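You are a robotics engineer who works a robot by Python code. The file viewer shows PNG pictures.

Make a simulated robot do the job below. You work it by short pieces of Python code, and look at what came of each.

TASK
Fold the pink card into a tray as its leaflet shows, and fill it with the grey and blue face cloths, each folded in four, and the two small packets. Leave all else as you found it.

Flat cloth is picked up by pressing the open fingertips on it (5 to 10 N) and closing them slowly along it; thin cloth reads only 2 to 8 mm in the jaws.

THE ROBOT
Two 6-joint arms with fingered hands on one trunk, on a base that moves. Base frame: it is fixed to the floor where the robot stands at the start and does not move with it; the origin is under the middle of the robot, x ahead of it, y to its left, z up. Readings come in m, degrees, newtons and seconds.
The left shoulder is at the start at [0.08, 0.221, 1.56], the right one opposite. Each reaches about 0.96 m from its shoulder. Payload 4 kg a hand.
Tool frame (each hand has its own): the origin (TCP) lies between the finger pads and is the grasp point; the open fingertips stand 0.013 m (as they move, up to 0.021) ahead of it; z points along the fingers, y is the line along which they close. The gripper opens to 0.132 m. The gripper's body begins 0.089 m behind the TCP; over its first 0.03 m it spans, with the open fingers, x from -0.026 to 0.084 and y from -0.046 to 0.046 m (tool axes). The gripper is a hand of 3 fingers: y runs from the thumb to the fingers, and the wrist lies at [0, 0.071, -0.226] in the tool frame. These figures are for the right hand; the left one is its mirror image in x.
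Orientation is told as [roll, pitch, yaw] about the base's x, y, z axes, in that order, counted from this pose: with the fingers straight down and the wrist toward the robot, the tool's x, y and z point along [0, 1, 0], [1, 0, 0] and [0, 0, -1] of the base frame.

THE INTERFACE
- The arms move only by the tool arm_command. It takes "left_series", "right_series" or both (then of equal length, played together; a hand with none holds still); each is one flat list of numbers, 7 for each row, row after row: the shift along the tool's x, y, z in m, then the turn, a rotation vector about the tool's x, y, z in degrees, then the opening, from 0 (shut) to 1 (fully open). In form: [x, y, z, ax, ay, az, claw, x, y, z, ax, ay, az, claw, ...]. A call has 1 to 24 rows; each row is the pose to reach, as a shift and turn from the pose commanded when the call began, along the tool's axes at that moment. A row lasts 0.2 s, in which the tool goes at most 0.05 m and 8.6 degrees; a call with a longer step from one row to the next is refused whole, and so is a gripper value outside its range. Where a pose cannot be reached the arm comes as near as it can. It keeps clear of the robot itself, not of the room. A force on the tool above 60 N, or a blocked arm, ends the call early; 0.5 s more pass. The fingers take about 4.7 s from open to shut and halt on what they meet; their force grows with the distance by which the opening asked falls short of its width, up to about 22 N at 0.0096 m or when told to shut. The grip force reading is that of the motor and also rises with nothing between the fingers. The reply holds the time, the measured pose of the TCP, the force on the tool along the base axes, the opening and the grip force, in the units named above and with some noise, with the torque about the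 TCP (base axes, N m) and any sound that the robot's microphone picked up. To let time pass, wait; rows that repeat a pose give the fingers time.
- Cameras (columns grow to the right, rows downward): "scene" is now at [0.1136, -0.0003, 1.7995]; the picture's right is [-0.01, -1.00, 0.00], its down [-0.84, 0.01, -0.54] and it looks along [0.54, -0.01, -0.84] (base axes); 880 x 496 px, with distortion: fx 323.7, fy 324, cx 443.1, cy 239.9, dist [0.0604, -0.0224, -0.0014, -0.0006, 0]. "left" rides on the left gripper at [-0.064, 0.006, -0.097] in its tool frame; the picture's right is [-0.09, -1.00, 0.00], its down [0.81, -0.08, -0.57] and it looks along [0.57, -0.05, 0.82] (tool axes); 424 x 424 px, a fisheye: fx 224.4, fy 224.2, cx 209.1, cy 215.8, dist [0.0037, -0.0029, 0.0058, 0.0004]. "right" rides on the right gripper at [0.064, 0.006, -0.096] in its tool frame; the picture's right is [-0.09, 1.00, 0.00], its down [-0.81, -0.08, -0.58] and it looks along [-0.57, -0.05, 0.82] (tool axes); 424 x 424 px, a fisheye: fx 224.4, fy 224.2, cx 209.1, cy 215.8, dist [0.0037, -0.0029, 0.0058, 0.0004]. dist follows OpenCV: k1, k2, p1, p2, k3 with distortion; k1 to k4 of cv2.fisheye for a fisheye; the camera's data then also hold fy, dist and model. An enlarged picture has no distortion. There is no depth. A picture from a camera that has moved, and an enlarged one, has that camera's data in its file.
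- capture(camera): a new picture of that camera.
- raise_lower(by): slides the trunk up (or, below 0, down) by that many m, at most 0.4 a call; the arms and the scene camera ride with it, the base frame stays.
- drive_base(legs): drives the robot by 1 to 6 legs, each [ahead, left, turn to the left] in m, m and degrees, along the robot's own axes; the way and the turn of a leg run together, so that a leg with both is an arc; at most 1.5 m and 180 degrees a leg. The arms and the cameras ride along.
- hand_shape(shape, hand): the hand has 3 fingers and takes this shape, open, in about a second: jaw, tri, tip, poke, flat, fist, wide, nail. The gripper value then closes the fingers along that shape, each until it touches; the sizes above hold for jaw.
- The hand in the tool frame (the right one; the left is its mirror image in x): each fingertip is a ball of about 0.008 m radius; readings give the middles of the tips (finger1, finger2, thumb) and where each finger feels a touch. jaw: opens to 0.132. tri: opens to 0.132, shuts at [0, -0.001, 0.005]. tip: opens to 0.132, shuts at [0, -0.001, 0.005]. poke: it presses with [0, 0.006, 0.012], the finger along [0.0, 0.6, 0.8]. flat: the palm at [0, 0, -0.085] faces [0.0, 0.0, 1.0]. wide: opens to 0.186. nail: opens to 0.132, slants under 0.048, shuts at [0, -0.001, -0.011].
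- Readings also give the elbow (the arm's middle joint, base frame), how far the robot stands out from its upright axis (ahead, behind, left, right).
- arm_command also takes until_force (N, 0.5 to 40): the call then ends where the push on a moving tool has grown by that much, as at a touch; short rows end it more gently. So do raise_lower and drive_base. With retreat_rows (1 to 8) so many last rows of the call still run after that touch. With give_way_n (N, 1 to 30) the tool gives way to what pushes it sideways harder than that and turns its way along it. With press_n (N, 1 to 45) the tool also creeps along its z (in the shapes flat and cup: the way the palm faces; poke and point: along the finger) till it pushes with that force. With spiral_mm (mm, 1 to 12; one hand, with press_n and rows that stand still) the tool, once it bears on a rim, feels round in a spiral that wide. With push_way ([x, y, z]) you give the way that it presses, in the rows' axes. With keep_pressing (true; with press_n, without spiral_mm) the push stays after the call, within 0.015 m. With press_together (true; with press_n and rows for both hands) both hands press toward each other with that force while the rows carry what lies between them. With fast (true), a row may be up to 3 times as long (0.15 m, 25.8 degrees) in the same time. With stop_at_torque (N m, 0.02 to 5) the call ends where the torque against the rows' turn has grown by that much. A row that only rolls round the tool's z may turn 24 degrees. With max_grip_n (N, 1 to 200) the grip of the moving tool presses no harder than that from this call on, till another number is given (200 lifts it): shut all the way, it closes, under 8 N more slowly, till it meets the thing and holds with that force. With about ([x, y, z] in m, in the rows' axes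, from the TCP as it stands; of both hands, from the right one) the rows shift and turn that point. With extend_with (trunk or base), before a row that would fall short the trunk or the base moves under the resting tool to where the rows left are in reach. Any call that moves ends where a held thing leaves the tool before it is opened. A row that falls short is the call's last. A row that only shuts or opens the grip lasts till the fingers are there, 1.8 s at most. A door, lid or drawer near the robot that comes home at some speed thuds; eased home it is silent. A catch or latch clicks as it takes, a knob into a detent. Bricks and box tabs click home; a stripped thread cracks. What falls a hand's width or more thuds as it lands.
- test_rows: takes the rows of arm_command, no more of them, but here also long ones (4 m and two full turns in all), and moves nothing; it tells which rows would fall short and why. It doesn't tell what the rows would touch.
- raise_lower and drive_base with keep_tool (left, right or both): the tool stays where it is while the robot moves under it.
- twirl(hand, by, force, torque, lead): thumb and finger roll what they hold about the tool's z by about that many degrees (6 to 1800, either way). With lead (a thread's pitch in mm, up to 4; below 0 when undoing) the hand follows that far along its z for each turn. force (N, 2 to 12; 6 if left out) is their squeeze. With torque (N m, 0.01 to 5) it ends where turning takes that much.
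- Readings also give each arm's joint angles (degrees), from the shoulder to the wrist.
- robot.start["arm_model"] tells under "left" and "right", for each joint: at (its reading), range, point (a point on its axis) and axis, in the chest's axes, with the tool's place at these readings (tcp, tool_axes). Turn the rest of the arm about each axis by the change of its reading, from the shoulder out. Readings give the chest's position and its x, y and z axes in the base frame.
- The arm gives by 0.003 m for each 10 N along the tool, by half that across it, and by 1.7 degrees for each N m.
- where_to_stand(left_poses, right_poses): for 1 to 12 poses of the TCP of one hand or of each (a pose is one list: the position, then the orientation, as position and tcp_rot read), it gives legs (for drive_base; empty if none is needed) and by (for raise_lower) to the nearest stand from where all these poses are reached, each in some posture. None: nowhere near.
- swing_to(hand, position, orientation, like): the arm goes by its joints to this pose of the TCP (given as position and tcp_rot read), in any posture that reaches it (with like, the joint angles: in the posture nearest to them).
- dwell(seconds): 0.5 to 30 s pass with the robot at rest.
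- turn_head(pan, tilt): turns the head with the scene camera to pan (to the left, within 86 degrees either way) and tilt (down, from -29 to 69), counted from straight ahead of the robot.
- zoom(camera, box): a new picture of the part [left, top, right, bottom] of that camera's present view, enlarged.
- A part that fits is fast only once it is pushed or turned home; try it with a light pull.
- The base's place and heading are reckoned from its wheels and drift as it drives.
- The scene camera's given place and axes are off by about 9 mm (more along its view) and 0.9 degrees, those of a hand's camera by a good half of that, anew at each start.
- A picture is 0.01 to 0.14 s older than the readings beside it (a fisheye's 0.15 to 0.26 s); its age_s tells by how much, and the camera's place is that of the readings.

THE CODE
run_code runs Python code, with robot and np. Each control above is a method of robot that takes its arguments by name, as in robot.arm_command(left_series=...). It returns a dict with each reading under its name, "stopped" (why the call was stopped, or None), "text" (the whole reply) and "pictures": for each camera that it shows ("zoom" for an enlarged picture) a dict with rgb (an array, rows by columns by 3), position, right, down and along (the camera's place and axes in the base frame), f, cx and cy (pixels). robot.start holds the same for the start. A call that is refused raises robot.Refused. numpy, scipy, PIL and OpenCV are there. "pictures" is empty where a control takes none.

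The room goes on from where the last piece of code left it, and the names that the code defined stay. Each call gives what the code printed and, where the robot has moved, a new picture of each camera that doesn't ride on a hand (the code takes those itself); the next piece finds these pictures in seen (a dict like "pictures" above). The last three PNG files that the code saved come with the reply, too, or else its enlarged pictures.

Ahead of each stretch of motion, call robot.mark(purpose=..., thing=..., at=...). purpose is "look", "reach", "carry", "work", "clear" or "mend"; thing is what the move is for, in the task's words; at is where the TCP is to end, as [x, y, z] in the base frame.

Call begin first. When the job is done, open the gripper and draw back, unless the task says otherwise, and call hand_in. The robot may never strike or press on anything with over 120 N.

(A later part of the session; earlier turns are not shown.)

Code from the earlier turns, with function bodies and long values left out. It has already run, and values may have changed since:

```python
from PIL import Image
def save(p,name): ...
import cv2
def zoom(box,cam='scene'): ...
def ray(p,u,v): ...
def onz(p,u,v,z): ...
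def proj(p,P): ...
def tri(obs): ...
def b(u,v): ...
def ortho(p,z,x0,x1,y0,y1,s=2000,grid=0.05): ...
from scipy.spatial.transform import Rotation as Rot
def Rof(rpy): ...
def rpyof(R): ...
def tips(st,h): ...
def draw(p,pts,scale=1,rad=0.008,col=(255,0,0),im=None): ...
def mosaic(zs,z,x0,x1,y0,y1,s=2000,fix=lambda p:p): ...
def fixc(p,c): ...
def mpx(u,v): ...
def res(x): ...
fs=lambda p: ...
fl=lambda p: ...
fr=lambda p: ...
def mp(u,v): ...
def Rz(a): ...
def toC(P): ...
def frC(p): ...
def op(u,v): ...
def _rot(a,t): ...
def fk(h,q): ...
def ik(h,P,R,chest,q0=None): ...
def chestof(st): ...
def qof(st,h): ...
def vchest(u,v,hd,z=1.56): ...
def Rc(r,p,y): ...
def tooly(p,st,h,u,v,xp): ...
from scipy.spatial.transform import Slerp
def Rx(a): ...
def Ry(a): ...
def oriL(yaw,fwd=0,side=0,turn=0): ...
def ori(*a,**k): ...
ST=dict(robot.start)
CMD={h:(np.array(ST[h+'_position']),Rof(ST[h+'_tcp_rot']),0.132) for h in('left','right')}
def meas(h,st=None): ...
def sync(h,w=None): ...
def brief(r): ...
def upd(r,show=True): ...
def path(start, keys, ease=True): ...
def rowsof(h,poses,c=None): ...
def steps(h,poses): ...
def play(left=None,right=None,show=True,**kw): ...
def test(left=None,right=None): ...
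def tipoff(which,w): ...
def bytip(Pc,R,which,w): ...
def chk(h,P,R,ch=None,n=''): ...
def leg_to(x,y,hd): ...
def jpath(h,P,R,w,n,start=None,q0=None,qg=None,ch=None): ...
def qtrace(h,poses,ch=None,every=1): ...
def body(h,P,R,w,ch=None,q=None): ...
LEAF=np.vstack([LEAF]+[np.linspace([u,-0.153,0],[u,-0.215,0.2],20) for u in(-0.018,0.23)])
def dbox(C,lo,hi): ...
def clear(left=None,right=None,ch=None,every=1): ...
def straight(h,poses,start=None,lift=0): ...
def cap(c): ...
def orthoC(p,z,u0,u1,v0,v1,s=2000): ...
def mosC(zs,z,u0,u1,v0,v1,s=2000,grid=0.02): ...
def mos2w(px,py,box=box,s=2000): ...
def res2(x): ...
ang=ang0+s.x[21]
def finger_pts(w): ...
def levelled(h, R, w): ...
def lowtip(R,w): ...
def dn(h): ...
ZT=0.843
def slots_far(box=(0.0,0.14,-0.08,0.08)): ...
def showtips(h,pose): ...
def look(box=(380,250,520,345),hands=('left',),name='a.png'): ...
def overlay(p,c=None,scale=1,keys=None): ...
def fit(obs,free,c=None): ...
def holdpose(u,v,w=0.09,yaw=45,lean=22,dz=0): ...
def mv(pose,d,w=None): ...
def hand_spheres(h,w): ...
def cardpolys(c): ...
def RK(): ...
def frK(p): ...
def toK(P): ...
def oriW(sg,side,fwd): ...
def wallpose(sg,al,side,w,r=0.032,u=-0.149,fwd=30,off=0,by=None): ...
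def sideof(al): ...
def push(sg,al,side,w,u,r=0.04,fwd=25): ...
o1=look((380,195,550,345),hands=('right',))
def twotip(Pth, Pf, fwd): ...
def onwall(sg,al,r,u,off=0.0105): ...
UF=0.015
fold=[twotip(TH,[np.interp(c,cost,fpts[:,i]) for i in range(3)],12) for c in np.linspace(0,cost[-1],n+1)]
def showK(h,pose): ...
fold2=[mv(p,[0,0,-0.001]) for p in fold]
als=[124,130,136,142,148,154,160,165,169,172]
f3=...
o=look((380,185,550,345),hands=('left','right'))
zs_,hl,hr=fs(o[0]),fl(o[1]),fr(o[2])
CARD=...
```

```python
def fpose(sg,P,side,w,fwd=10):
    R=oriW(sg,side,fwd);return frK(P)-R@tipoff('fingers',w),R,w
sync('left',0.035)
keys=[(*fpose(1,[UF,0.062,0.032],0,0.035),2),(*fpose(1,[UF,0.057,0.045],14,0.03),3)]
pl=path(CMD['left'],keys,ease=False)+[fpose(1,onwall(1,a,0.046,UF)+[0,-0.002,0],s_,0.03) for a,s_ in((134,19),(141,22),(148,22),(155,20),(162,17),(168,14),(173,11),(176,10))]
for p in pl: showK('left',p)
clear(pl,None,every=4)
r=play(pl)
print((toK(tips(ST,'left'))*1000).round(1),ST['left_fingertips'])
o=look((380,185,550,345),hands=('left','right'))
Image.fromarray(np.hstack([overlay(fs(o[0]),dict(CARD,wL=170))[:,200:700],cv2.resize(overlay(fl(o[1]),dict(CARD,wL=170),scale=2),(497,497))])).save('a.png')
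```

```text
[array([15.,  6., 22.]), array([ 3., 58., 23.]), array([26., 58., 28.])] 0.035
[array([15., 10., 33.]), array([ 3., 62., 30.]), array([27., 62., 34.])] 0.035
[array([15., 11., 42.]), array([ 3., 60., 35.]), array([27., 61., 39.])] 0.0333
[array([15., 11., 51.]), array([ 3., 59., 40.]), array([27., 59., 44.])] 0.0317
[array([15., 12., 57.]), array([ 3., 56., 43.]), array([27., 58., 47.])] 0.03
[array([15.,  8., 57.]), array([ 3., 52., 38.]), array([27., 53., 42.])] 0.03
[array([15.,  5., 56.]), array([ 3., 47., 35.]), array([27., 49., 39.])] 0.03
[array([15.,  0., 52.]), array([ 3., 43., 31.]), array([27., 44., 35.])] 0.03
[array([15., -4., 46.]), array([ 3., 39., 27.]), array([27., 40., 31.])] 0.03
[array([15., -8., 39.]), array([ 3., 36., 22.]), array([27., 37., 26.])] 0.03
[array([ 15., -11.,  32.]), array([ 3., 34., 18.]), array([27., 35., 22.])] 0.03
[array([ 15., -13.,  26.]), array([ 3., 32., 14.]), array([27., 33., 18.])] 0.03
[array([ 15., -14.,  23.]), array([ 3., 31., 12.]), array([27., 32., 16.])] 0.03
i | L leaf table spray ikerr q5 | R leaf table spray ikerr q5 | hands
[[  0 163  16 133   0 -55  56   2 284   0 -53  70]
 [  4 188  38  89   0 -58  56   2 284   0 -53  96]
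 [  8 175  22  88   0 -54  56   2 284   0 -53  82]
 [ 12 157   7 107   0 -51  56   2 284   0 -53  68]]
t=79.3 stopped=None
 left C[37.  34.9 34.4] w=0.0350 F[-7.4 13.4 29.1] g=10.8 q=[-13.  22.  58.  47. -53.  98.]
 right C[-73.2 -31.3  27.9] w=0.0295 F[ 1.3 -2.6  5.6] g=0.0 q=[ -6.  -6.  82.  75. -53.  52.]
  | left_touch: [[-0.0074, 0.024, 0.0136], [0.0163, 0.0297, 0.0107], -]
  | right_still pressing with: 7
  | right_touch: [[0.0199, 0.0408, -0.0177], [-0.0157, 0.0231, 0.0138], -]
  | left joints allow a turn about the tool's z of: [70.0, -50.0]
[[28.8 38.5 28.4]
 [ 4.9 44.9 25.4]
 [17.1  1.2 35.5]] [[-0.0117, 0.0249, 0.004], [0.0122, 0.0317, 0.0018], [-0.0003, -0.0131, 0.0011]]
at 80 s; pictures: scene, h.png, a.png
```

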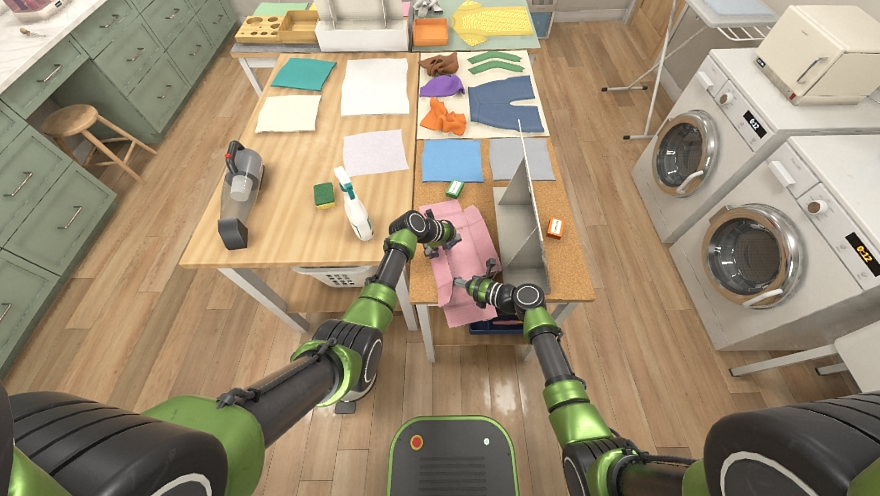

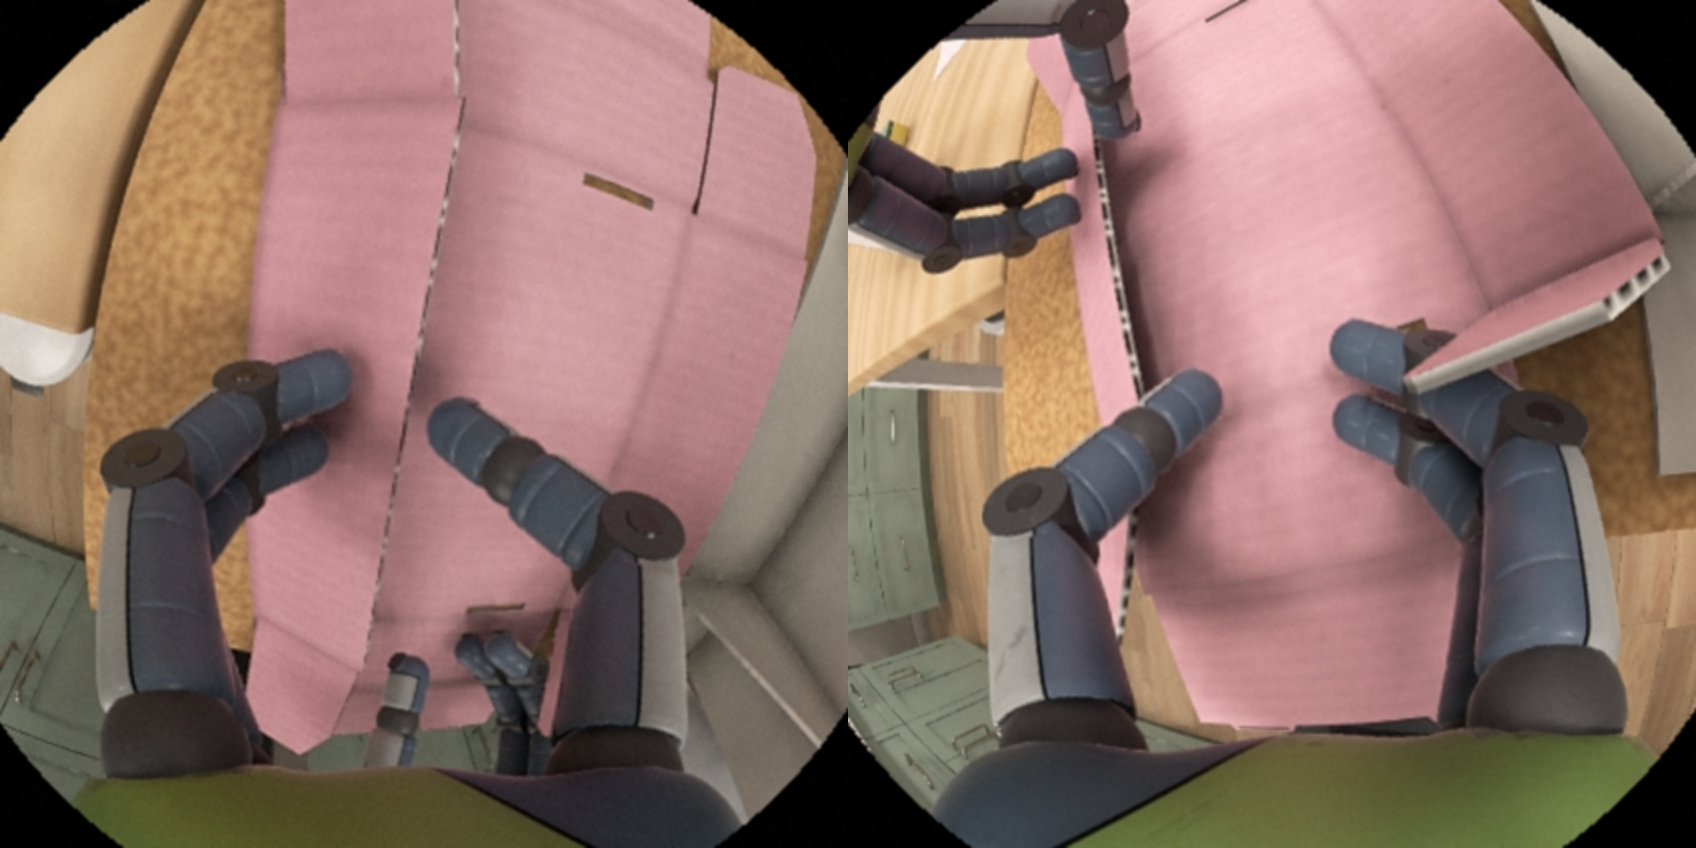

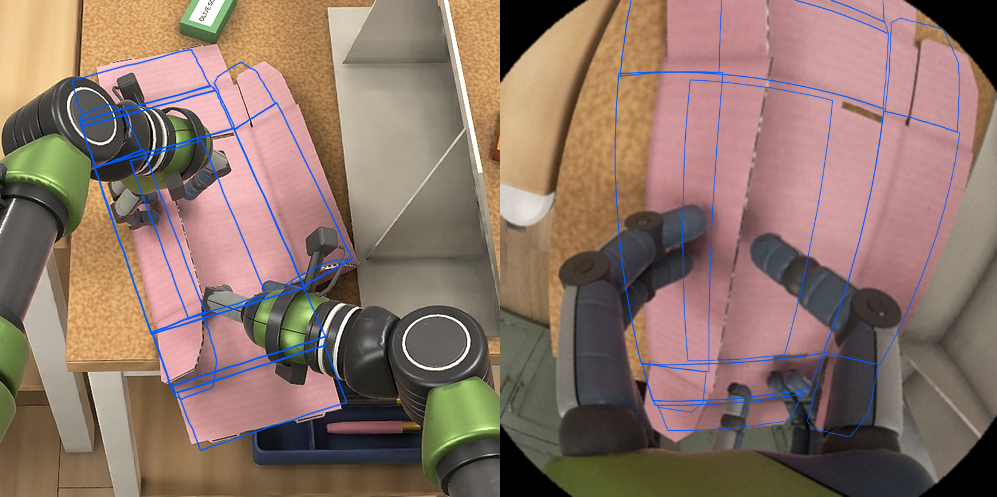

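```python
zs_,hl,hr=fs(o[0]),fl(o[1]),fr(o[2])
CARD=fit([(hl,'slots',1,618/2,191/2),(hl,'slots',2,495/2,608/2),(zs_,'iN',1,391,444),(zs_,'iF',2,418,44),(zs_,'iF',1,298,66),(hl,'wL',1,463/2,98/2),(hl,'wL',0,284/2,100/2),(hr,'wR',2,(1661-848)/2,241/2),(hr,'eNR',4,(1410-848)/2,383/2)],['u','v','yaw','wL','wR','eNR'],dict(CARD,wL=140))
print((toK(tips(ST,'left'))*1000).round(1))
sync('left',0.03)
uf=toK(tips(ST,'left')[:2].mean(0))[0]
pl=path(CMD['left'],[(*fpose(1,onwall(1,132,0.04,uf),14,0.03),2),(*fpose(1,onwall(1,105,0.047,uf),14,0.03),2),(*fpose(1,onwall(1,80,0.048,uf),12,0.04),2),(*fpose(1,[uf,0.122,0.044],10,0.055),3)],ease=False)
for p in pl: showK('left',p)
robot.mark(purpose='clear',thing='pink card, left long wall',at=[float(x) for x in pl[-1][0]])
r=play(pl)
o=look((380,185,550,345),hands=('left','right'))
```

```text
{'u': np.float64(31.6), 'v': np.float64(3.7), 'yaw': np.float64(12.4), 'wL': np.float64(152.4), 'wR': np.float64(31.6), 'eNR': np.float64(73.9)} [ 0.5 -0.2 -1.  -1.4 -0.8 -1.9  2.2  0.7  1.2  1.3 -2.3  1.4 -2.3 -0.1  1.9 -2.1  0.3 -0.1]
[[21.8 54.5 28.4]
 [-2.6 58.7 25.4]
 [13.6 16.3 35.5]]
[array([12.,  9., 42.]), array([-2., 54., 29.]), array([21., 56., 33.])] 0.03
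[array([ 9., 15., 49.]), array([-2., 60., 35.]), array([21., 61., 39.])] 0.03
[array([ 9., 23., 56.]), array([-2., 68., 42.]), array([21., 69., 46.])] 0.03
[array([ 9., 32., 60.]), array([-2., 76., 46.]), array([21., 77., 50.])] 0.03
[array([ 9., 37., 60.]), array([-2., 87., 45.]), array([21., 88., 49.])] 0.035
[array([ 9., 42., 58.]), array([-2., 97., 43.]), array([21., 98., 47.])] 0.04
[array([ 9., 46., 58.]), array([ -2., 106.,  43.]), array([ 21., 107.,  47.])] 0.045
[array([ 9., 49., 58.]), array([ -2., 114.,  42.]), array([ 21., 115.,  46.])] 0.05
[array([ 9., 51., 57.]), array([ -2., 122.,  42.]), array([ 21., 122.,  46.])] 0.055
t=83.7 stopped=None
 left C[21.  86.5 40. ] w=0.0548 F[-0.5 -0.7 -0.3] g=0.1 q=[ -6.  17.  66.  51. -64.  90.]
 right C[-72.3 -31.7  26.9] w=0.0288 F[-0.9  0.6  8.1] g=0.1 q=[ -6.  -6.  82.  75. -53.  52.]
  | right_still pressing with: 7
  | right_touch: [[0.0206, 0.0407, -0.0169], [-0.0161, 0.0209, 0.0147], -]
  | left joints allow a turn about the tool's z of: [290.0, -60.0]
at 84 s; pictures: scene, a.png, h.png
```

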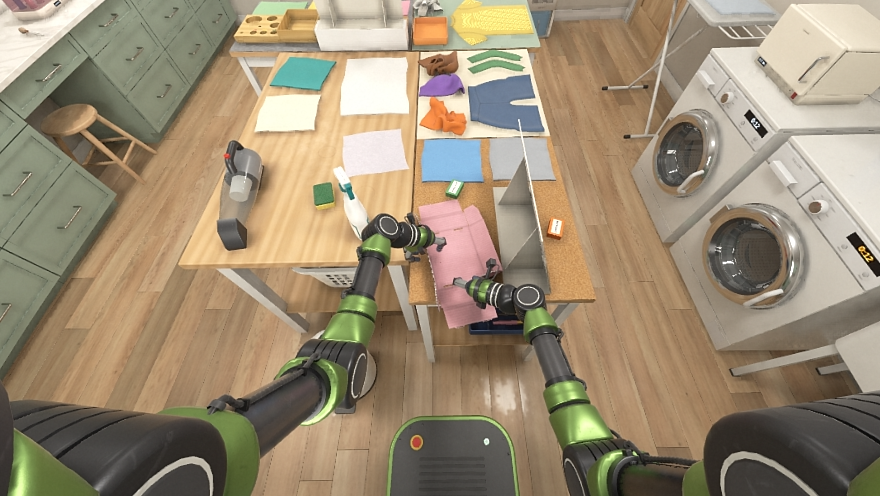

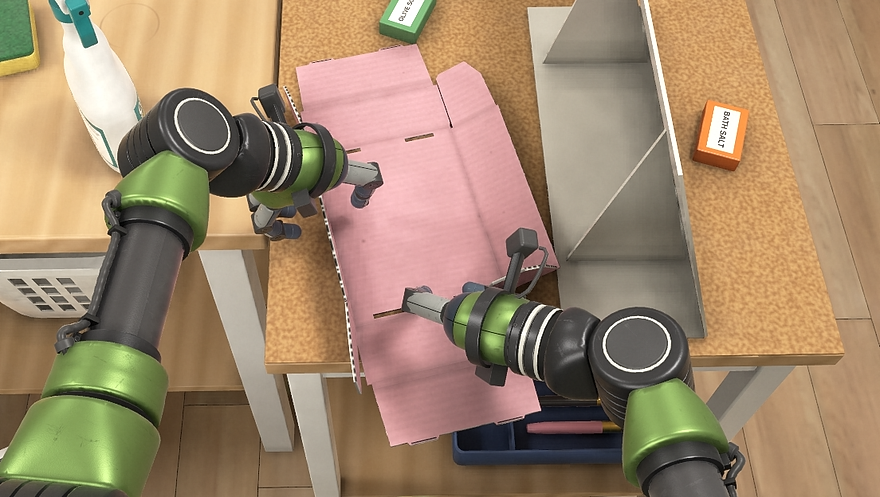

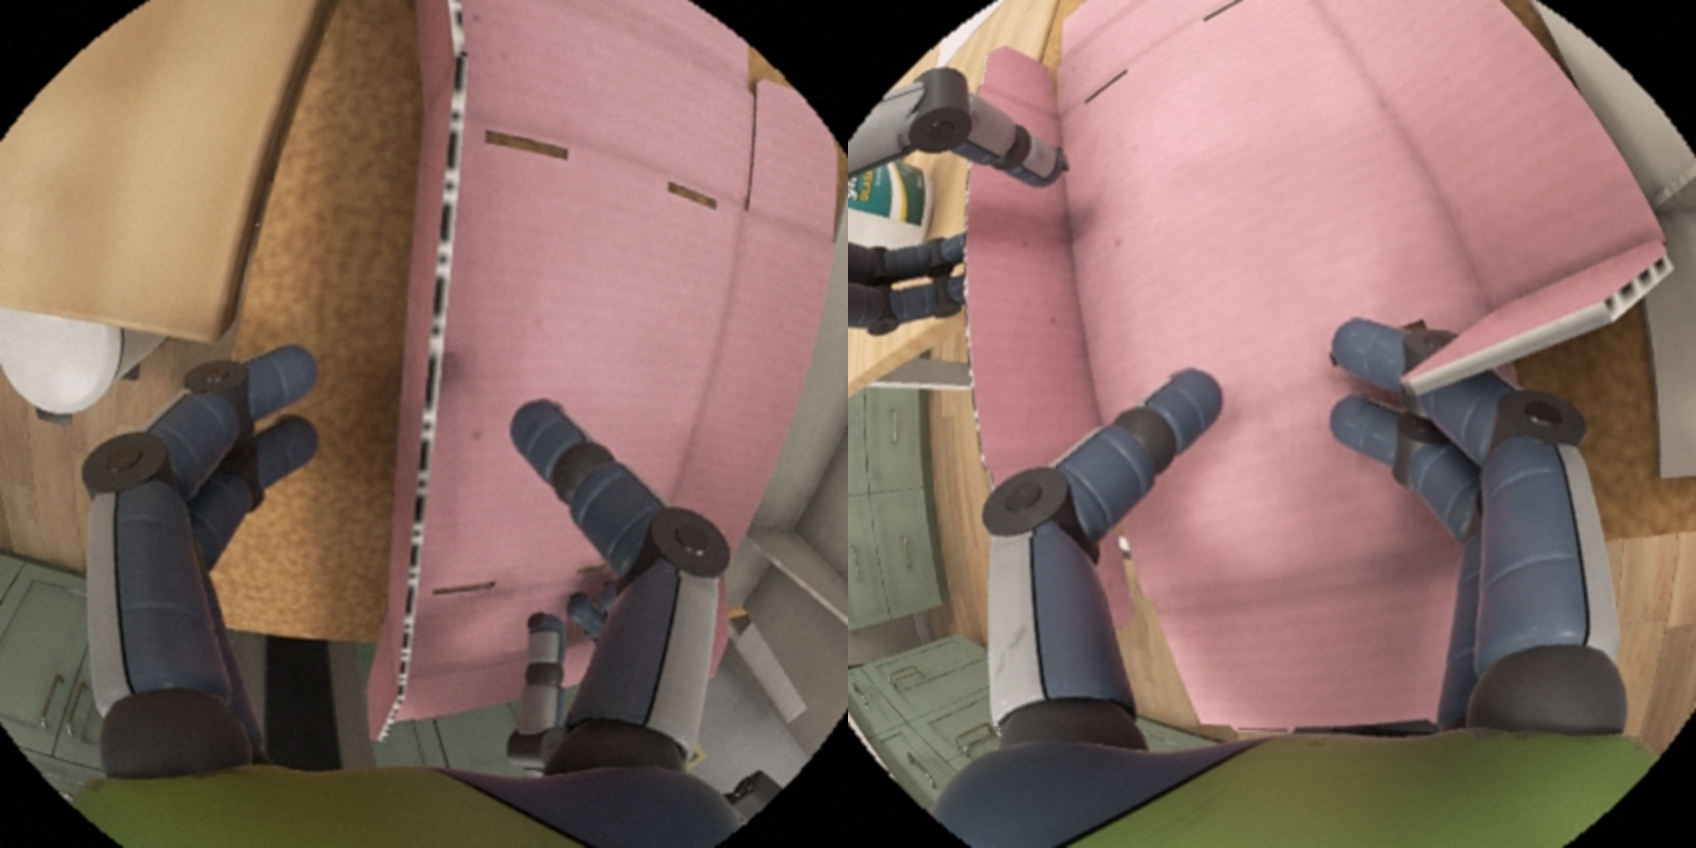

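```python
zs_,hl,hr=fs(o[0]),fl(o[1]),fr(o[2])
CARD=fit([(hl,'slots',1,692/2,195/2),(hl,'slots',0,527/2,145/2),(hl,'slots',3,464/2,588/2),(zs_,'slots',1,419,137.5),(zs_,'iN',1,391,445),(zs_,'iN',2,540,410),(zs_,'iF',2,417,44),(zs_,'iF',1,297,67),(hl,'wL',1,461/2,55/2),(hl,'eNL',3,381/2,738/2),(hr,'eFL',3,(992-848)/2,52/2),(hr,'wR',2,(1661-848)/2,241/2),(hr,'eNR',4,(1410-848)/2,383/2)],['u','v','yaw','wL','wR','eNR','eNL'],dict(CARD,wL=85))
Image.fromarray(np.hstack([overlay(zs_)[:,200:700],cv2.resize(overlay(hl,scale=2),(497,497)),cv2.resize(overlay(hr,scale=2),(497,497))])).save('a.png')
print((toK(tips(ST,'right'))*1000).round(1))
```

```text
{'u': np.float64(30.2), 'v': np.float64(4.8), 'yaw': np.float64(13.1), 'wL': np.float64(80.7), 'wR': np.float64(31.0), 'eNR': np.float64(74.9), 'eNL': np.float64(1.2)} [-2.5  0.2 -2.8  0.3 -2.4  0.2 -0.3  0.6  0.6  1.2  1.8 -0.5 -1.4  1.8 -2.5  2.9 -9.5  0.6  0.  -0.3 15.  -7.5  2.2 -2.1  0.2 -0.1]
[[-100.1  -36.5   20.8]
 [-118.5  -27.1    7.3]
 [-100.4   10.5   33.1]]
at 84 s; pictures: a.png
```

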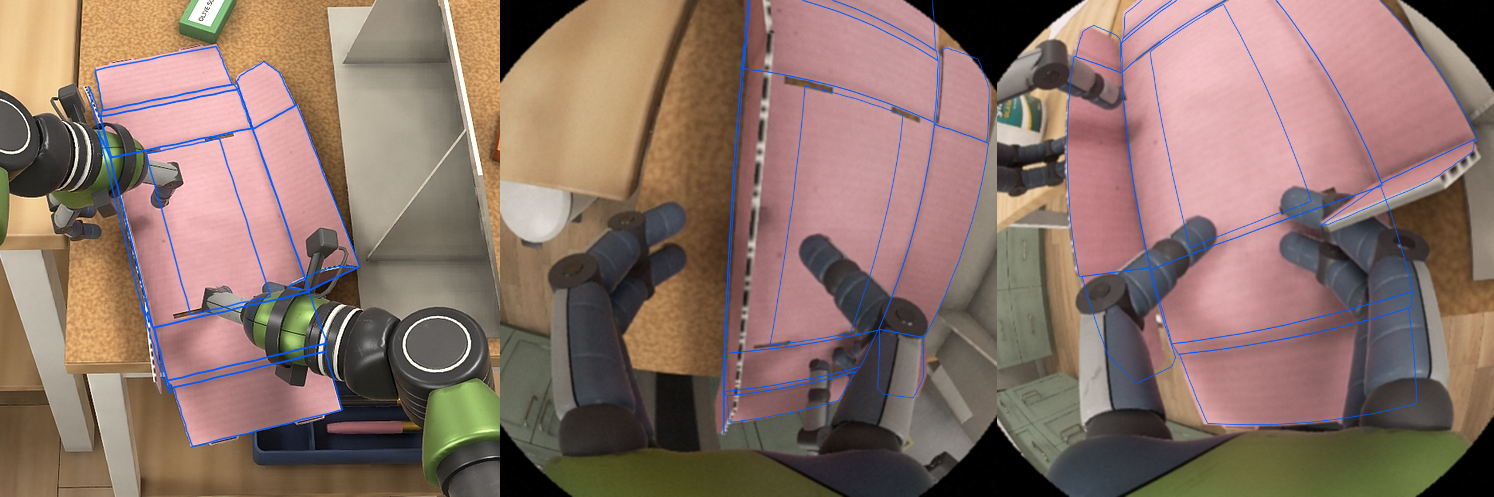

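```python
CARD=fit([(hl,'slots',1,692/2,195/2),(hl,'slots',0,527/2,145/2),(hl,'slots',3,464/2,588/2),(zs_,'slots',1,419,137.5),(zs_,'iN',1,391,445),(zs_,'iN',2,540,410),(zs_,'iF',2,417,44),(zs_,'iF',1,297,67),(hl,'wL',1,461/2,55/2),(hl,'eNL',3,381/2,738/2),(hr,'wR',2,(1661-848)/2,241/2),(hr,'eNR',4,(1410-848)/2,383/2)],['u','v','yaw','wL','wR','eNR','eNL'],dict(CARD,wL=85))
Image.fromarray(np.hstack([overlay(zs_)[:,200:700],cv2.resize(overlay(hl,scale=2),(497,497)),cv2.resize(overlay(hr,scale=2),(497,497))])).save('a.png')
```

```text
{'u': np.float64(31.3), 'v': np.float64(4.2), 'yaw': np.float64(12.6), 'wL': np.float64(87.7), 'wR': np.float64(30.9), 'eNR': np.float64(74.5), 'eNL': np.float64(-2.0)} [-1.3  0.1 -1.1 -0.6 -2.3 -0.7  1.1 -0.2 -1.  -0.1  0.6 -0.6  1.2  1.  -0.1  1.2 -0.   0.4 -0.1 -0.9  2.2 -1.8  0.2 -0.1]
at 84 s; pictures: a.png
```

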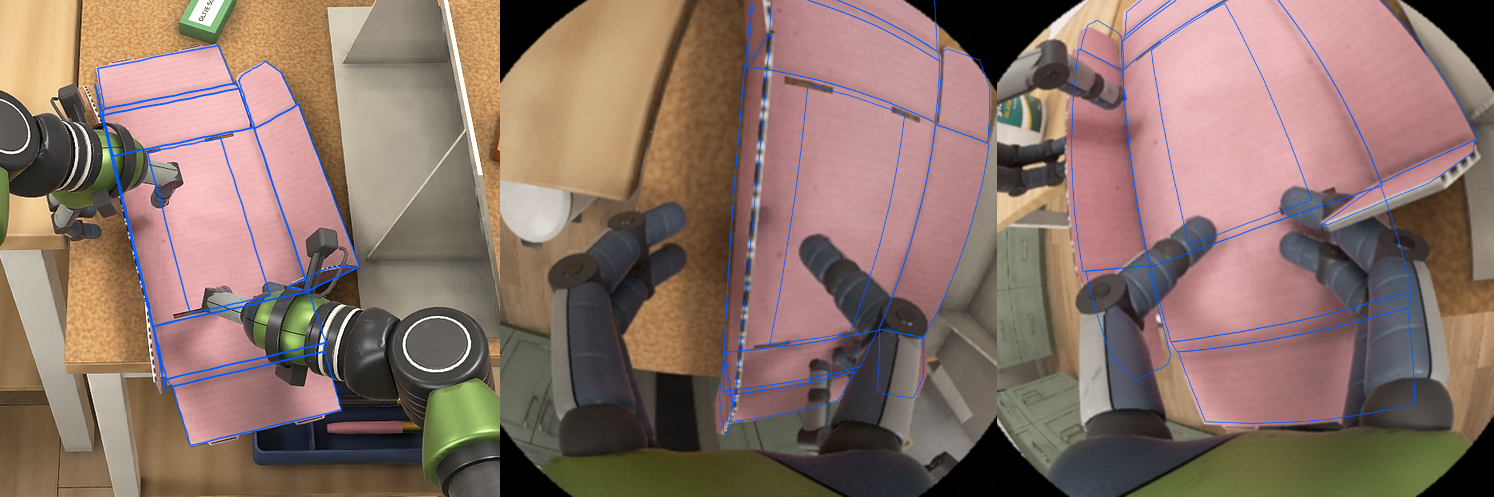

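```python
g1=wallpose(1,87,4,0.008,r=0.040,u=0.008,fwd=10)
pl=path(CMD['left'],[(*g1,9)])+[(g1[0],g1[1],0.0)]*2
robot.mark(purpose='reach',thing='pink card',at=[float(x) for x in g1[0]])
r=play(pl,max_grip_n=10)
print(r['left_fingertips'])
old=dict(CARD);Pk=toK(g1[0]);Rk=RK().T@g1[1]
CARD.update(u=-0.006,v=0.026,yaw=4.0)
g2=(frK(Pk)+[0,0,0.001],RK()@Rk,0.0)
RE=oriW(-1,0,30)
Pr,Rr,_=CMD['right'];sl_=Slerp([0,1],Rot.from_matrix([Rr,RE]))
pr=path(CMD['right'],[(*mv(CMD['right'],[-0.02,0.0,0.008],0.038),2),(Pr+Rz(ang)@[-0.085,0.008,0.02],sl_(0.25).as_matrix(),0.06,4),(frK([-0.215,0.012,0.065]),RE,0.11,10)])
pl=[CMD['left']]*4+path(CMD['left'],[(*g2,10)])
clear(pl,pr,every=3)
robot.mark(purpose='carry',thing='pink card',at=[float(x) for x in g2[0]])
r=play(pl,pr)
o=look((380,185,550,345),hands=('left','right'))
```

```text
t=87.1 stopped=None
 left C[20.2 80.5 27.4] w=0.0080 F[0.9 1.9 0.3] g=10.0 q=[-10.  19.  64.  44. -61.  95.]
 right C[-72.1 -31.1  28.1] w=0.0290 F[-1.3  1.5  6.8] g=0.1 q=[ -6.  -6.  83.  75. -53.  52.]
  | left_mean force: [0.83, 1.87, 0.36]
  | left_touch: [[-0.0108, 0.0035, 0.0034], [0.0121, 0.0034, 0.0043], [-0.0001, 0.0001, 0.0011]]
  | right_mean force: [-1.11, 1.51, 7.42]
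  | right_still pressing with: 7
  | right_touch: [[0.0202, 0.0411, -0.0176], [-0.0155, 0.0237, 0.0146], -]
  | left joints allow a turn about the tool's z of: [290.0, -50.0]
[[-0.0118, 0.0094, 0.0038], [0.0117, 0.0089, 0.0035], [0.0, -0.0071, 0.0016]]
i | L leaf table spray ikerr q5 | R leaf table spray ikerr q5 | hands
[[  0 206  30  81   0 -64  60   4 286   0 -53  99]
 [  3 206  30  81   0 -64  99  15 304   0 -52 118]
 [  6 210  31  78   0 -67 141  45 321   0 -49 139]
 [  9 216  31  76   0 -70 168  70 328   0 -46 150]
 [ 12 223  31  75   0 -73 190  90 331   0 -45 150]
 [ 15 224  31  75   0 -73 204 100 328   0 -47 130]]
t=90.8 stopped=None
 left C[ -5.1 102.5  27.2] w=0.0077 F[ 0.  -0.7 -0.7] g=9.7 q=[ -6.  16.  68.  46. -71.  86.]
 right C[-222.1   23.4   65.7] w=0.1115 F[ 0.4 -0.6  0.4] g=0.1 q=[-37. -21. 110.  27. -47. 101.]
  | left_touch: [[-0.0121, 0.0024, 0.0043], [0.0107, 0.002, 0.0043], [0.0003, -0.0005, 0.002]]
  | left joints allow a turn about the tool's z of: [280.0, -60.0]
  | right joints allow a turn about the tool's z of: [30.0, -310.0]
at 91 s; pictures: scene, a.png, h.png
```

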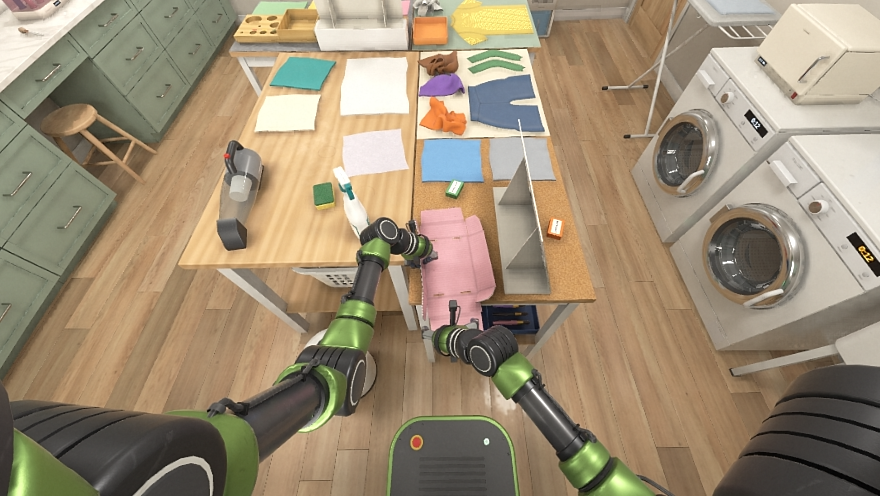

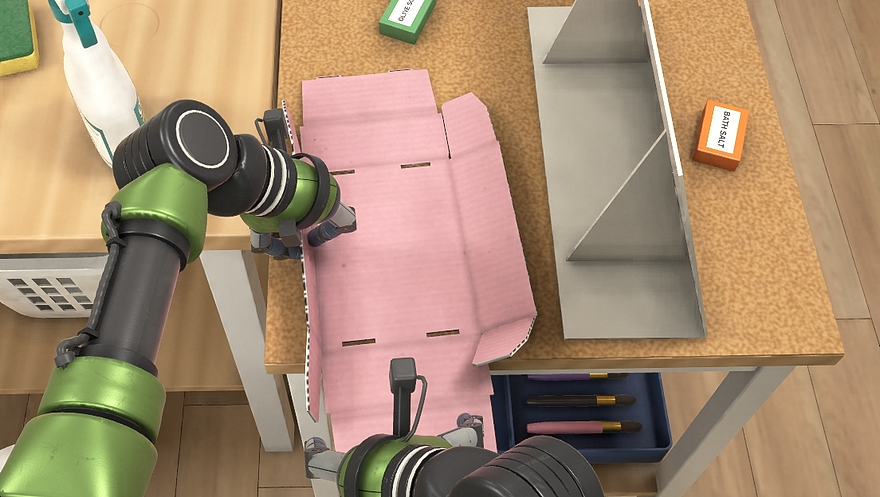

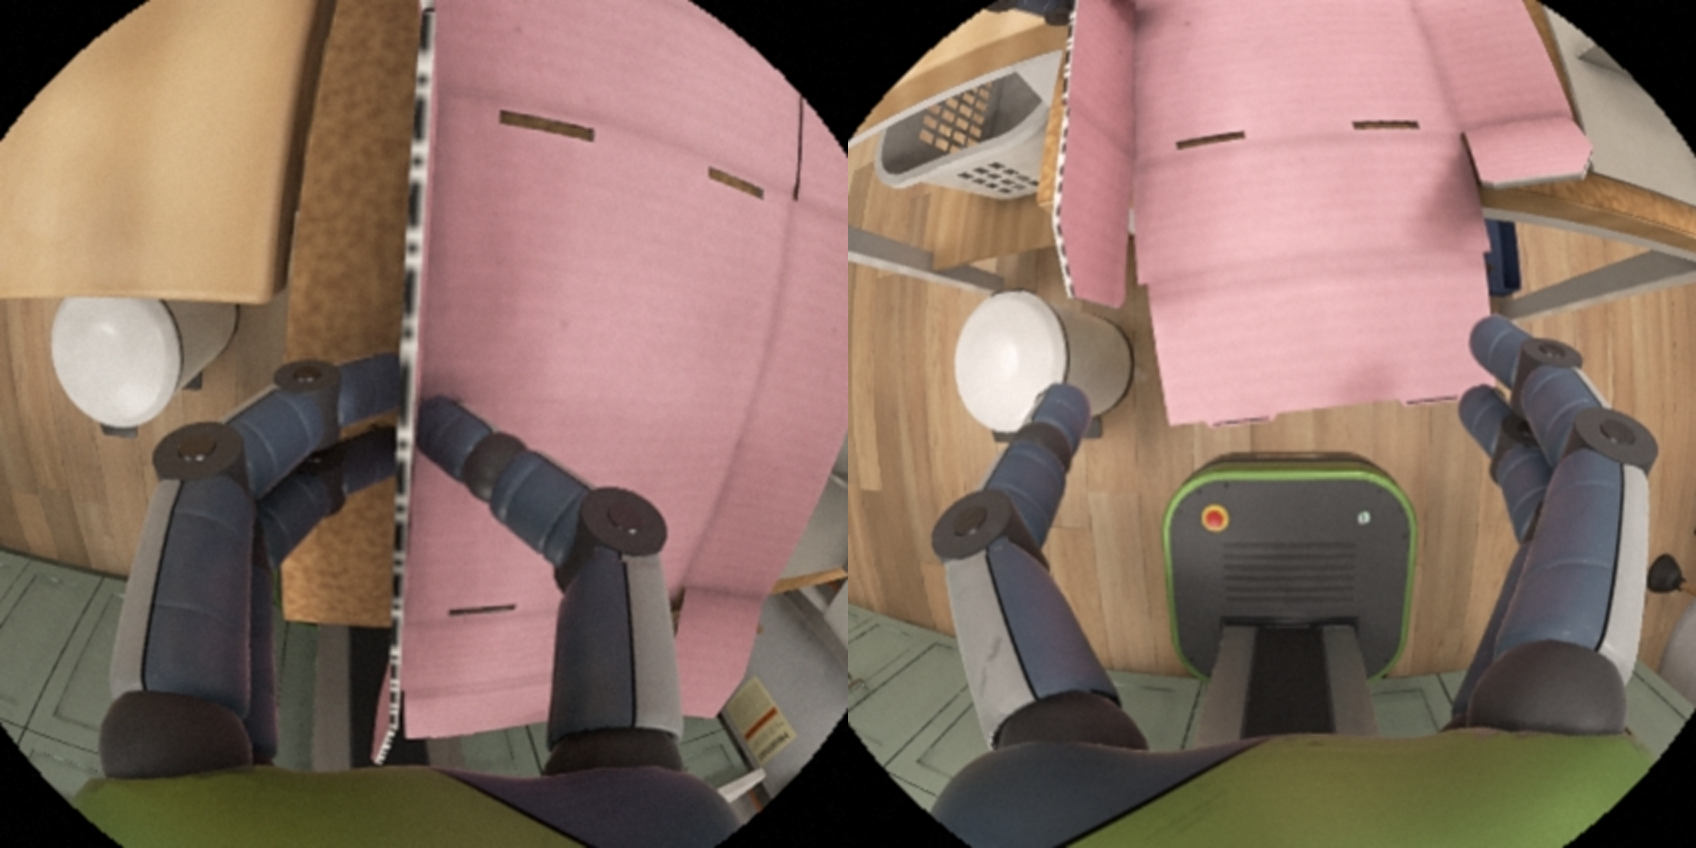

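```python
zs_,hl,hr=fs(o[0]),fl(o[1]),fr(o[2])
def H2(u,v): return (u-848)/2,v/2
def H1(u,v): return u/2,v/2
CARD=fit([(hl,'slots',1,*H1(736,183)),(hl,'slots',0,*H1(547,126)),(hl,'slots',3,*H1(483,609)),(zs_,'slots',1,415.5,166),(zs_,'slots',2,442.5,333.5),(zs_,'slots',3,358.5,342.5),(hr,'slots',2,*H2(1386,125)),(hr,'slots',3,*H2(1211,140)),(hl,'eNL',3,*H1(381,762)),(hr,'eNL',3,*H2(1070,294)),(zs_,'wL',2,306,320),(zs_,'wR',1,497,141),(zs_,'wR',2,536,315),(hr,'eNR',3,*H2(1584,174)),(hr,'eNR',4,*H2(1497,183)),(zs_,'eNR',4,477,363)],['u','v','yaw','wL','wR','eNR','eNL'],dict(CARD,wL=85))
Image.fromarray(np.hstack([overlay(zs_)[:,200:700],cv2.resize(overlay(hl,scale=2),(497,497)),cv2.resize(overlay(hr,scale=2),(497,497))])).save('a.png')
```

```text
{'u': np.float64(-1.7), 'v': np.float64(22.2), 'yaw': np.float64(5.6), 'wL': np.float64(83.5), 'wR': np.float64(27.7), 'eNR': np.float64(45.4), 'eNL': np.float64(-4.5)} [-1.7 -1.  -1.2 -1.3 -3.1 -2.2  0.6 -0.7 -0.1  0.1 -0.3 -0.   0.8  0.1  1.2 -0.2 -3.7 -5.4  5.3 -1.3  1.5  5.7  2.5  0.3  0.5  0.5 -1.3 -0.5  0.3 -0.3 -0.3  1.1]
at 91 s; pictures: a.png
```

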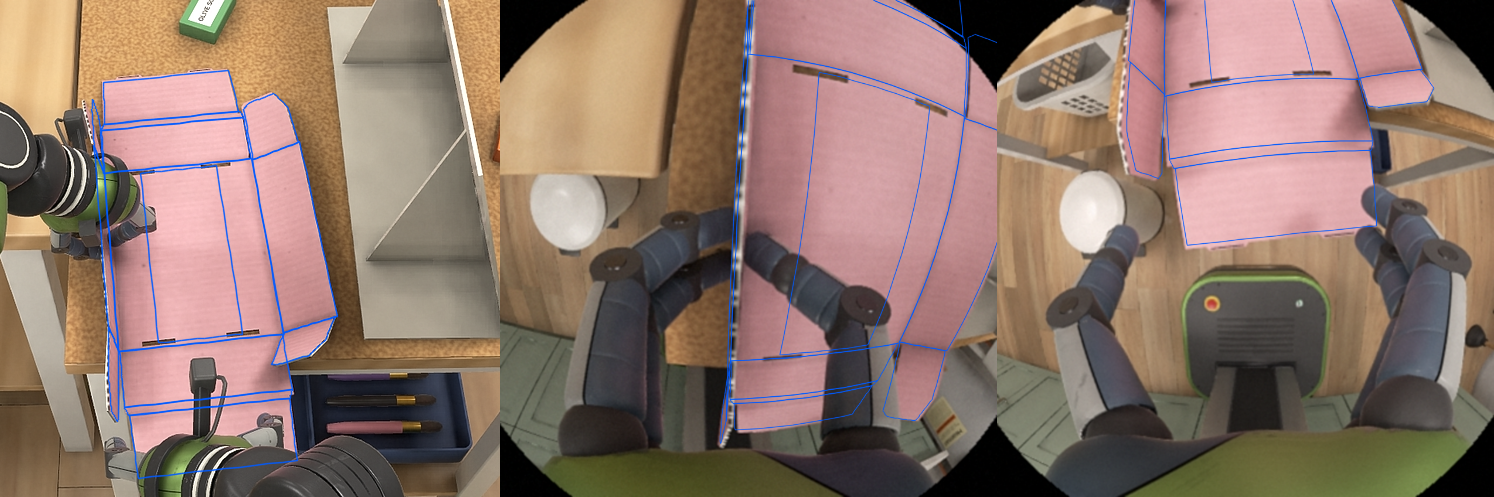

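```python
UH=0.042
def hs(th,zf,vf=0.007): return twotip([UH,*th],[UH,vf,zf],15)
h0=hs((-0.1418,0.015),0.0114)
Rm=Slerp([0,1],Rot.from_matrix([CMD['left'][1],h0[1]]))
pl=path(CMD['left'],[(*mv(CMD['left'],[0,0.001,0.0],0.024),4),(*mv(CMD['left'],[0.003,0.0,0.04],0.042),3),(frK([0.03,0.0,0.075]),Rm(0.6).as_matrix(),0.088,8),(*mv(h0,[0,0.002,0.04],0.125),7),(*mv(h0,[0,0,0.024],0.132),2),(*mv(h0,[0,0,0.002]),4)])
for p in pl[1::3]+pl[-3:]: showK('left',p)
clear(pl,None,every=5)
t=robot.test_rows(left_series=rowsof('left',pl[4:]))['text'];print(t)
if t.startswith('every'):
    robot.mark(purpose='reach',thing='pink card, right long wall',at=[float(x) for x in h0[0]])
    r=play(pl,max_grip_n=200)
    r=play(left=[CMD['left']]*4,press_n=14,push_way=dn('left'),keep_pressing=True);sync('left')
    print((toK(tips(ST,'left'))*1000).round(1))
o=look((380,185,550,345),hands=('left','right'))
```

```text
[array([ 6., 73., 41.]), array([-5., 99., 36.]), array([19., 99., 40.])] 0.0096
[array([ 6., 63., 47.]), array([ -4., 109.,  41.]), array([ 19., 108.,  45.])] 0.0282
[array([10., 51., 82.]), array([ -0., 114.,  75.]), array([ 23., 114.,  79.])] 0.0466
[array([18., 12., 79.]), array([ 8., 93., 72.]), array([32., 93., 76.])] 0.0644
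[array([ 28., -39.,  75.]), array([18., 60., 67.]), array([41., 60., 72.])] 0.0822
[array([ 35., -82.,  70.]), array([24., 34., 62.]), array([48., 34., 67.])] 0.0991
[array([  40., -123.,   62.]), array([30.,  9., 54.]), array([53., 10., 60.])] 0.1155
[array([  42., -140.,   45.]), array([31.,  6., 38.]), array([54.,  6., 44.])] 0.1295
[array([  42., -142.,   25.]), array([31.,  7., 17.]), array([54.,  7., 23.])] 0.1319
[array([  42., -142.,   25.]), array([31.,  7., 17.]), array([54.,  7., 23.])] 0.1319
[array([  42., -142.,   20.]), array([31.,  7., 12.]), array([54.,  7., 18.])] 0.1319
[array([  42., -142.,   17.]), array([31.,  7., 10.]), array([54.,  7., 16.])] 0.1318
i | L leaf table spray ikerr q5 | R leaf table spray ikerr q5 | hands
[[  0 224  31  75   0 -73 204 100 328   0 -47 130]
 [  5 229  55  75   0 -76 204 100 328   0 -47 136]
 [ 10 196  67  89   0 -73 204 100 328   0 -47 126]
 [ 15 132  59 132   0 -64 204 100 328   0 -47  98]
 [ 20  87  46 175   0 -56 204 100 328   0 -47  79]
 [ 25  77  12 180   0 -49 204 100 328   0 -47  68]
 [ 27  75   5 180   0 -48 204 100 328   0 -47  67]]
every row is in reach
left fingertips at the last pose, as now bent (base frame): [[0.753, 0.342, 0.849], [0.73, 0.343, 0.843], [0.739, 0.327, 0.849]]
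t=94.9 stopped=None
 left C[23.9 31.  61.8] w=0.0818 F[-0.3  0.   0.5] g=0.0 q=[-15.  20.  68.  41. -65.  95.]
 right C[-222.3   23.1   65.6] w=0.1118 F[ 0.5 -0.5  0.6] g=0.1 q=[-37. -21. 110.  27. -47. 101.]
  | left joints allow a turn about the tool's z of: [290.0, -50.0]
t=98.3 stopped=None
 left C[ 48.  -45.9  17.8] w=0.1313 F[-3.8  5.6 26.3] g=0.1 q=[-24.  33.  39.  40. -46.  92.]
 right C[-224.3   23.7   66.2] w=0.1118 F[ 0.4 -0.5  0.5] g=0.1 q=[-37. -21. 110.  28. -47. 101.]
  | left_touch: [[-0.0108, 0.0719, 0.0074], [0.0132, 0.0789, 0.0054], [0.0051, -0.0862, 0.0087]]
  | left joints allow a turn about the tool's z of: [20.0, -40.0]
t=99.9 stopped=None
 left C[ 46.9 -47.2  18.2] w=0.1318 F[-0.8  1.  10.5] g=0.1 q=[-24.  32.  41.  41. -46.  92.]
 right C[-222.5   22.9   65.9] w=0.1118 F[ 0.5 -0.3  0.4] g=0.0 q=[-37. -21. 110.  27. -47. 101.]
  | left_mean force: [-1.07, 4.82, 15.04]
  | left_still pressing with: 14
  | left_touch: [-, [0.0158, 0.0678, 0.0157], -]
  | right_mean force: [0.49, -0.43, 0.61]
  | left joints allow a turn about the tool's z of: [30.0, -40.0]
[[  54.     0.1   15.3]
 [  32.3  -11.3    5.6]
 [  42.8 -150.    16.5]]
at 100 s; pictures: scene, a.png, h.png
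```

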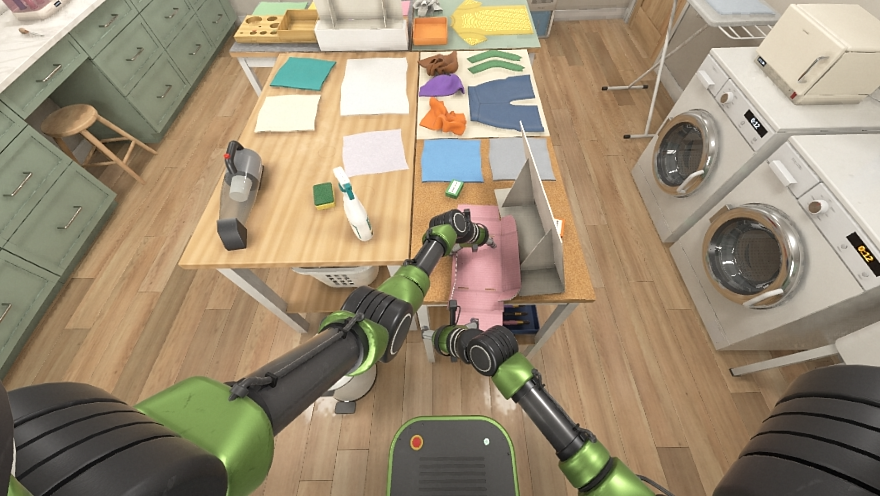

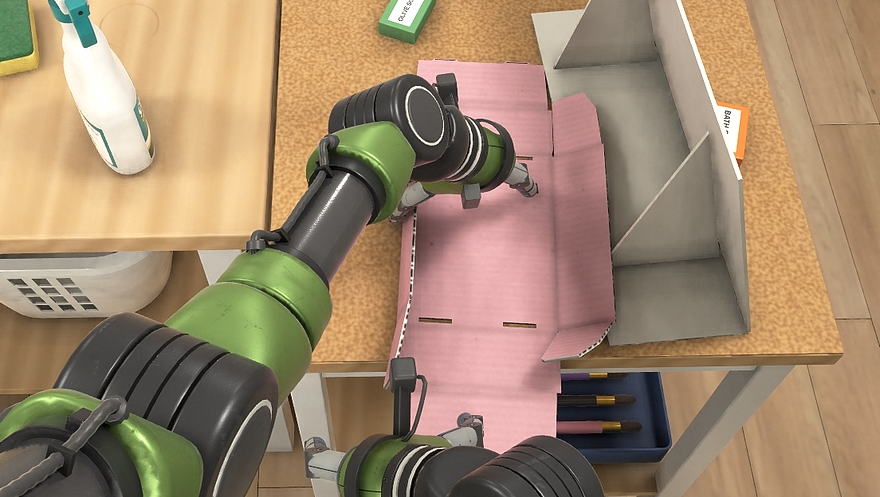

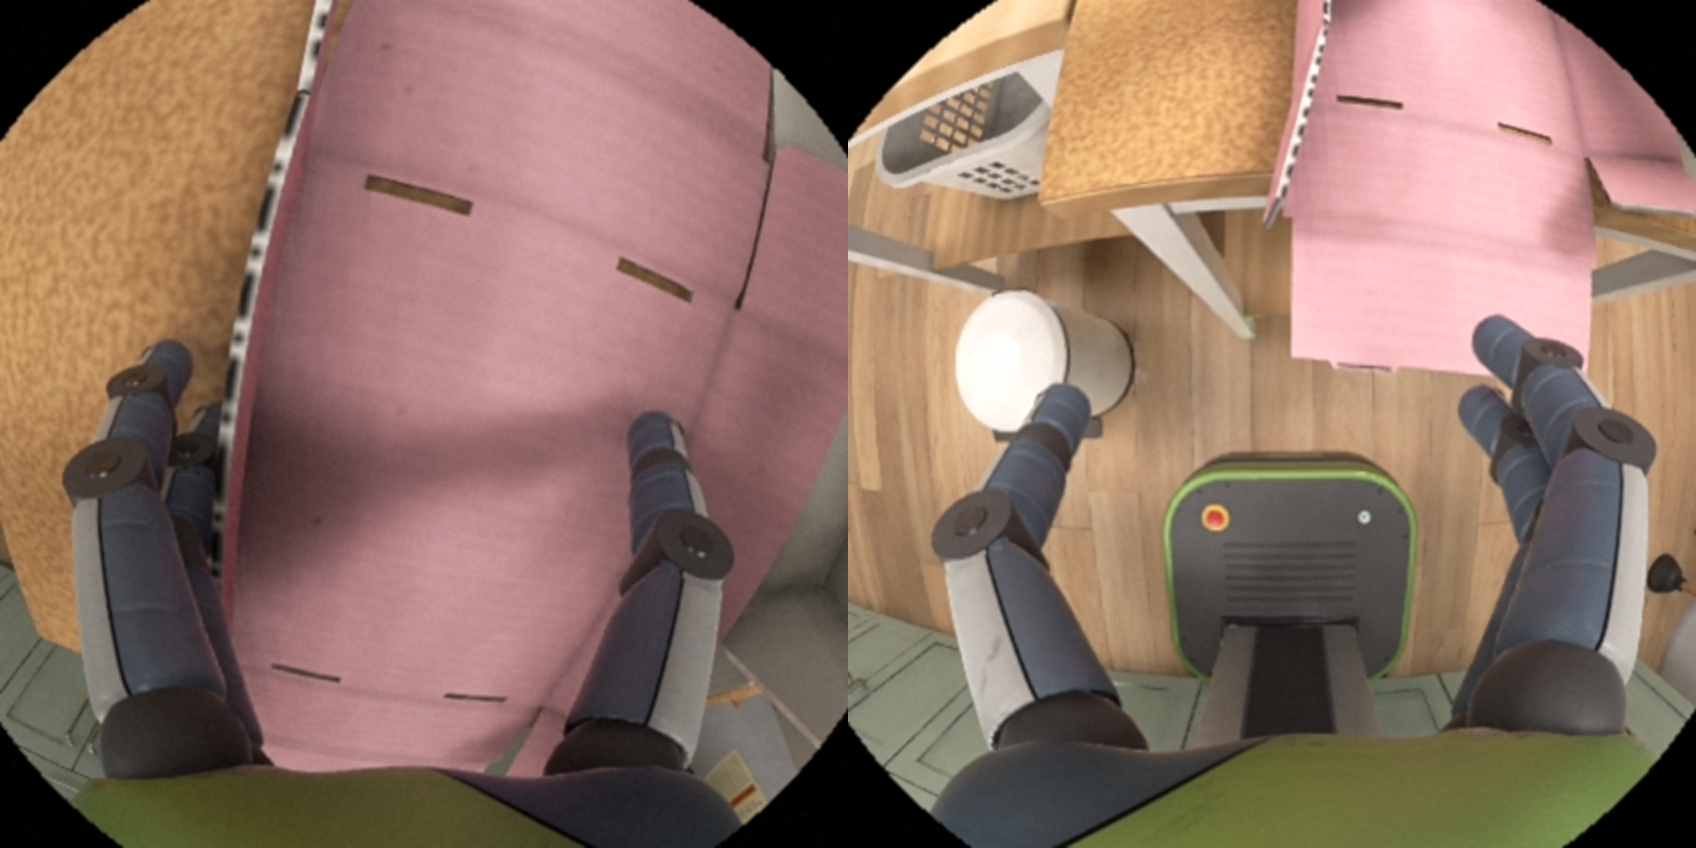

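```python
zs_,hl,hr=fs(o[0]),fl(o[1]),fr(o[2])
CARD=fit([(hl,'slots',1,*H1(654,279)),(hl,'slots',0,*H1(419,195)),(hl,'slots',3,*H1(306,673)),(hl,'slots',2,*H1(475,698)),(zs_,'slots',2,519.5,325),(zs_,'slots',3,434.5,320.5),(hr,'slots',2,*H2(1524,132)),(hr,'slots',3,*H2(1369,102)),(hl,'wL',1,*H1(303,93)),(zs_,'wR',1,603,144),(zs_,'wR',2,613,322)],['u','v','yaw','wL','wR'],dict(CARD,wL=100,v=-0.06))
z=fs(zoom([440,105,620,315]));Image.fromarray(draw(z,[frC(p) for p in LEAF[[0,30,42*31,43*31-1,1333,1353]]],scale=2,rad=0.004)).save('a.png')
print((toK(tips(ST,'left'))*1000).round(1))
for n,m in dict(baseFL=(533,13),baseNL=(609,343),botN=(749,333)).items(): print(n,toC(onz(zs_,*m,ZT)).round(4))
zo=fs(o1[0]) if False else None
```

```text
{'u': np.float64(11.9), 'v': np.float64(-70.8), 'yaw': np.float64(-5.0), 'wL': np.float64(104.1), 'wR': np.float64(35.7)} [-0.3  0.3 -0.3 -0.9 -2.6 -1.8 -2.3 -1.1  0.2  1.   0.9  0.   1.1  1.6  1.4  0.2 -0.1  0.2  1.1 -0.7  0.9 -1.5]
[[ 31.4 101.5  15.3]
 [ 12.1  86.3   5.6]
 [ 48.  -48.1  16.5]]
baseFL [ 0.3099 -0.1535  0.    ]
baseNL [-0.1071 -0.1858  0.    ]
botN [-0.0989 -0.3201  0.    ]
at 100 s; pictures: a.png
```

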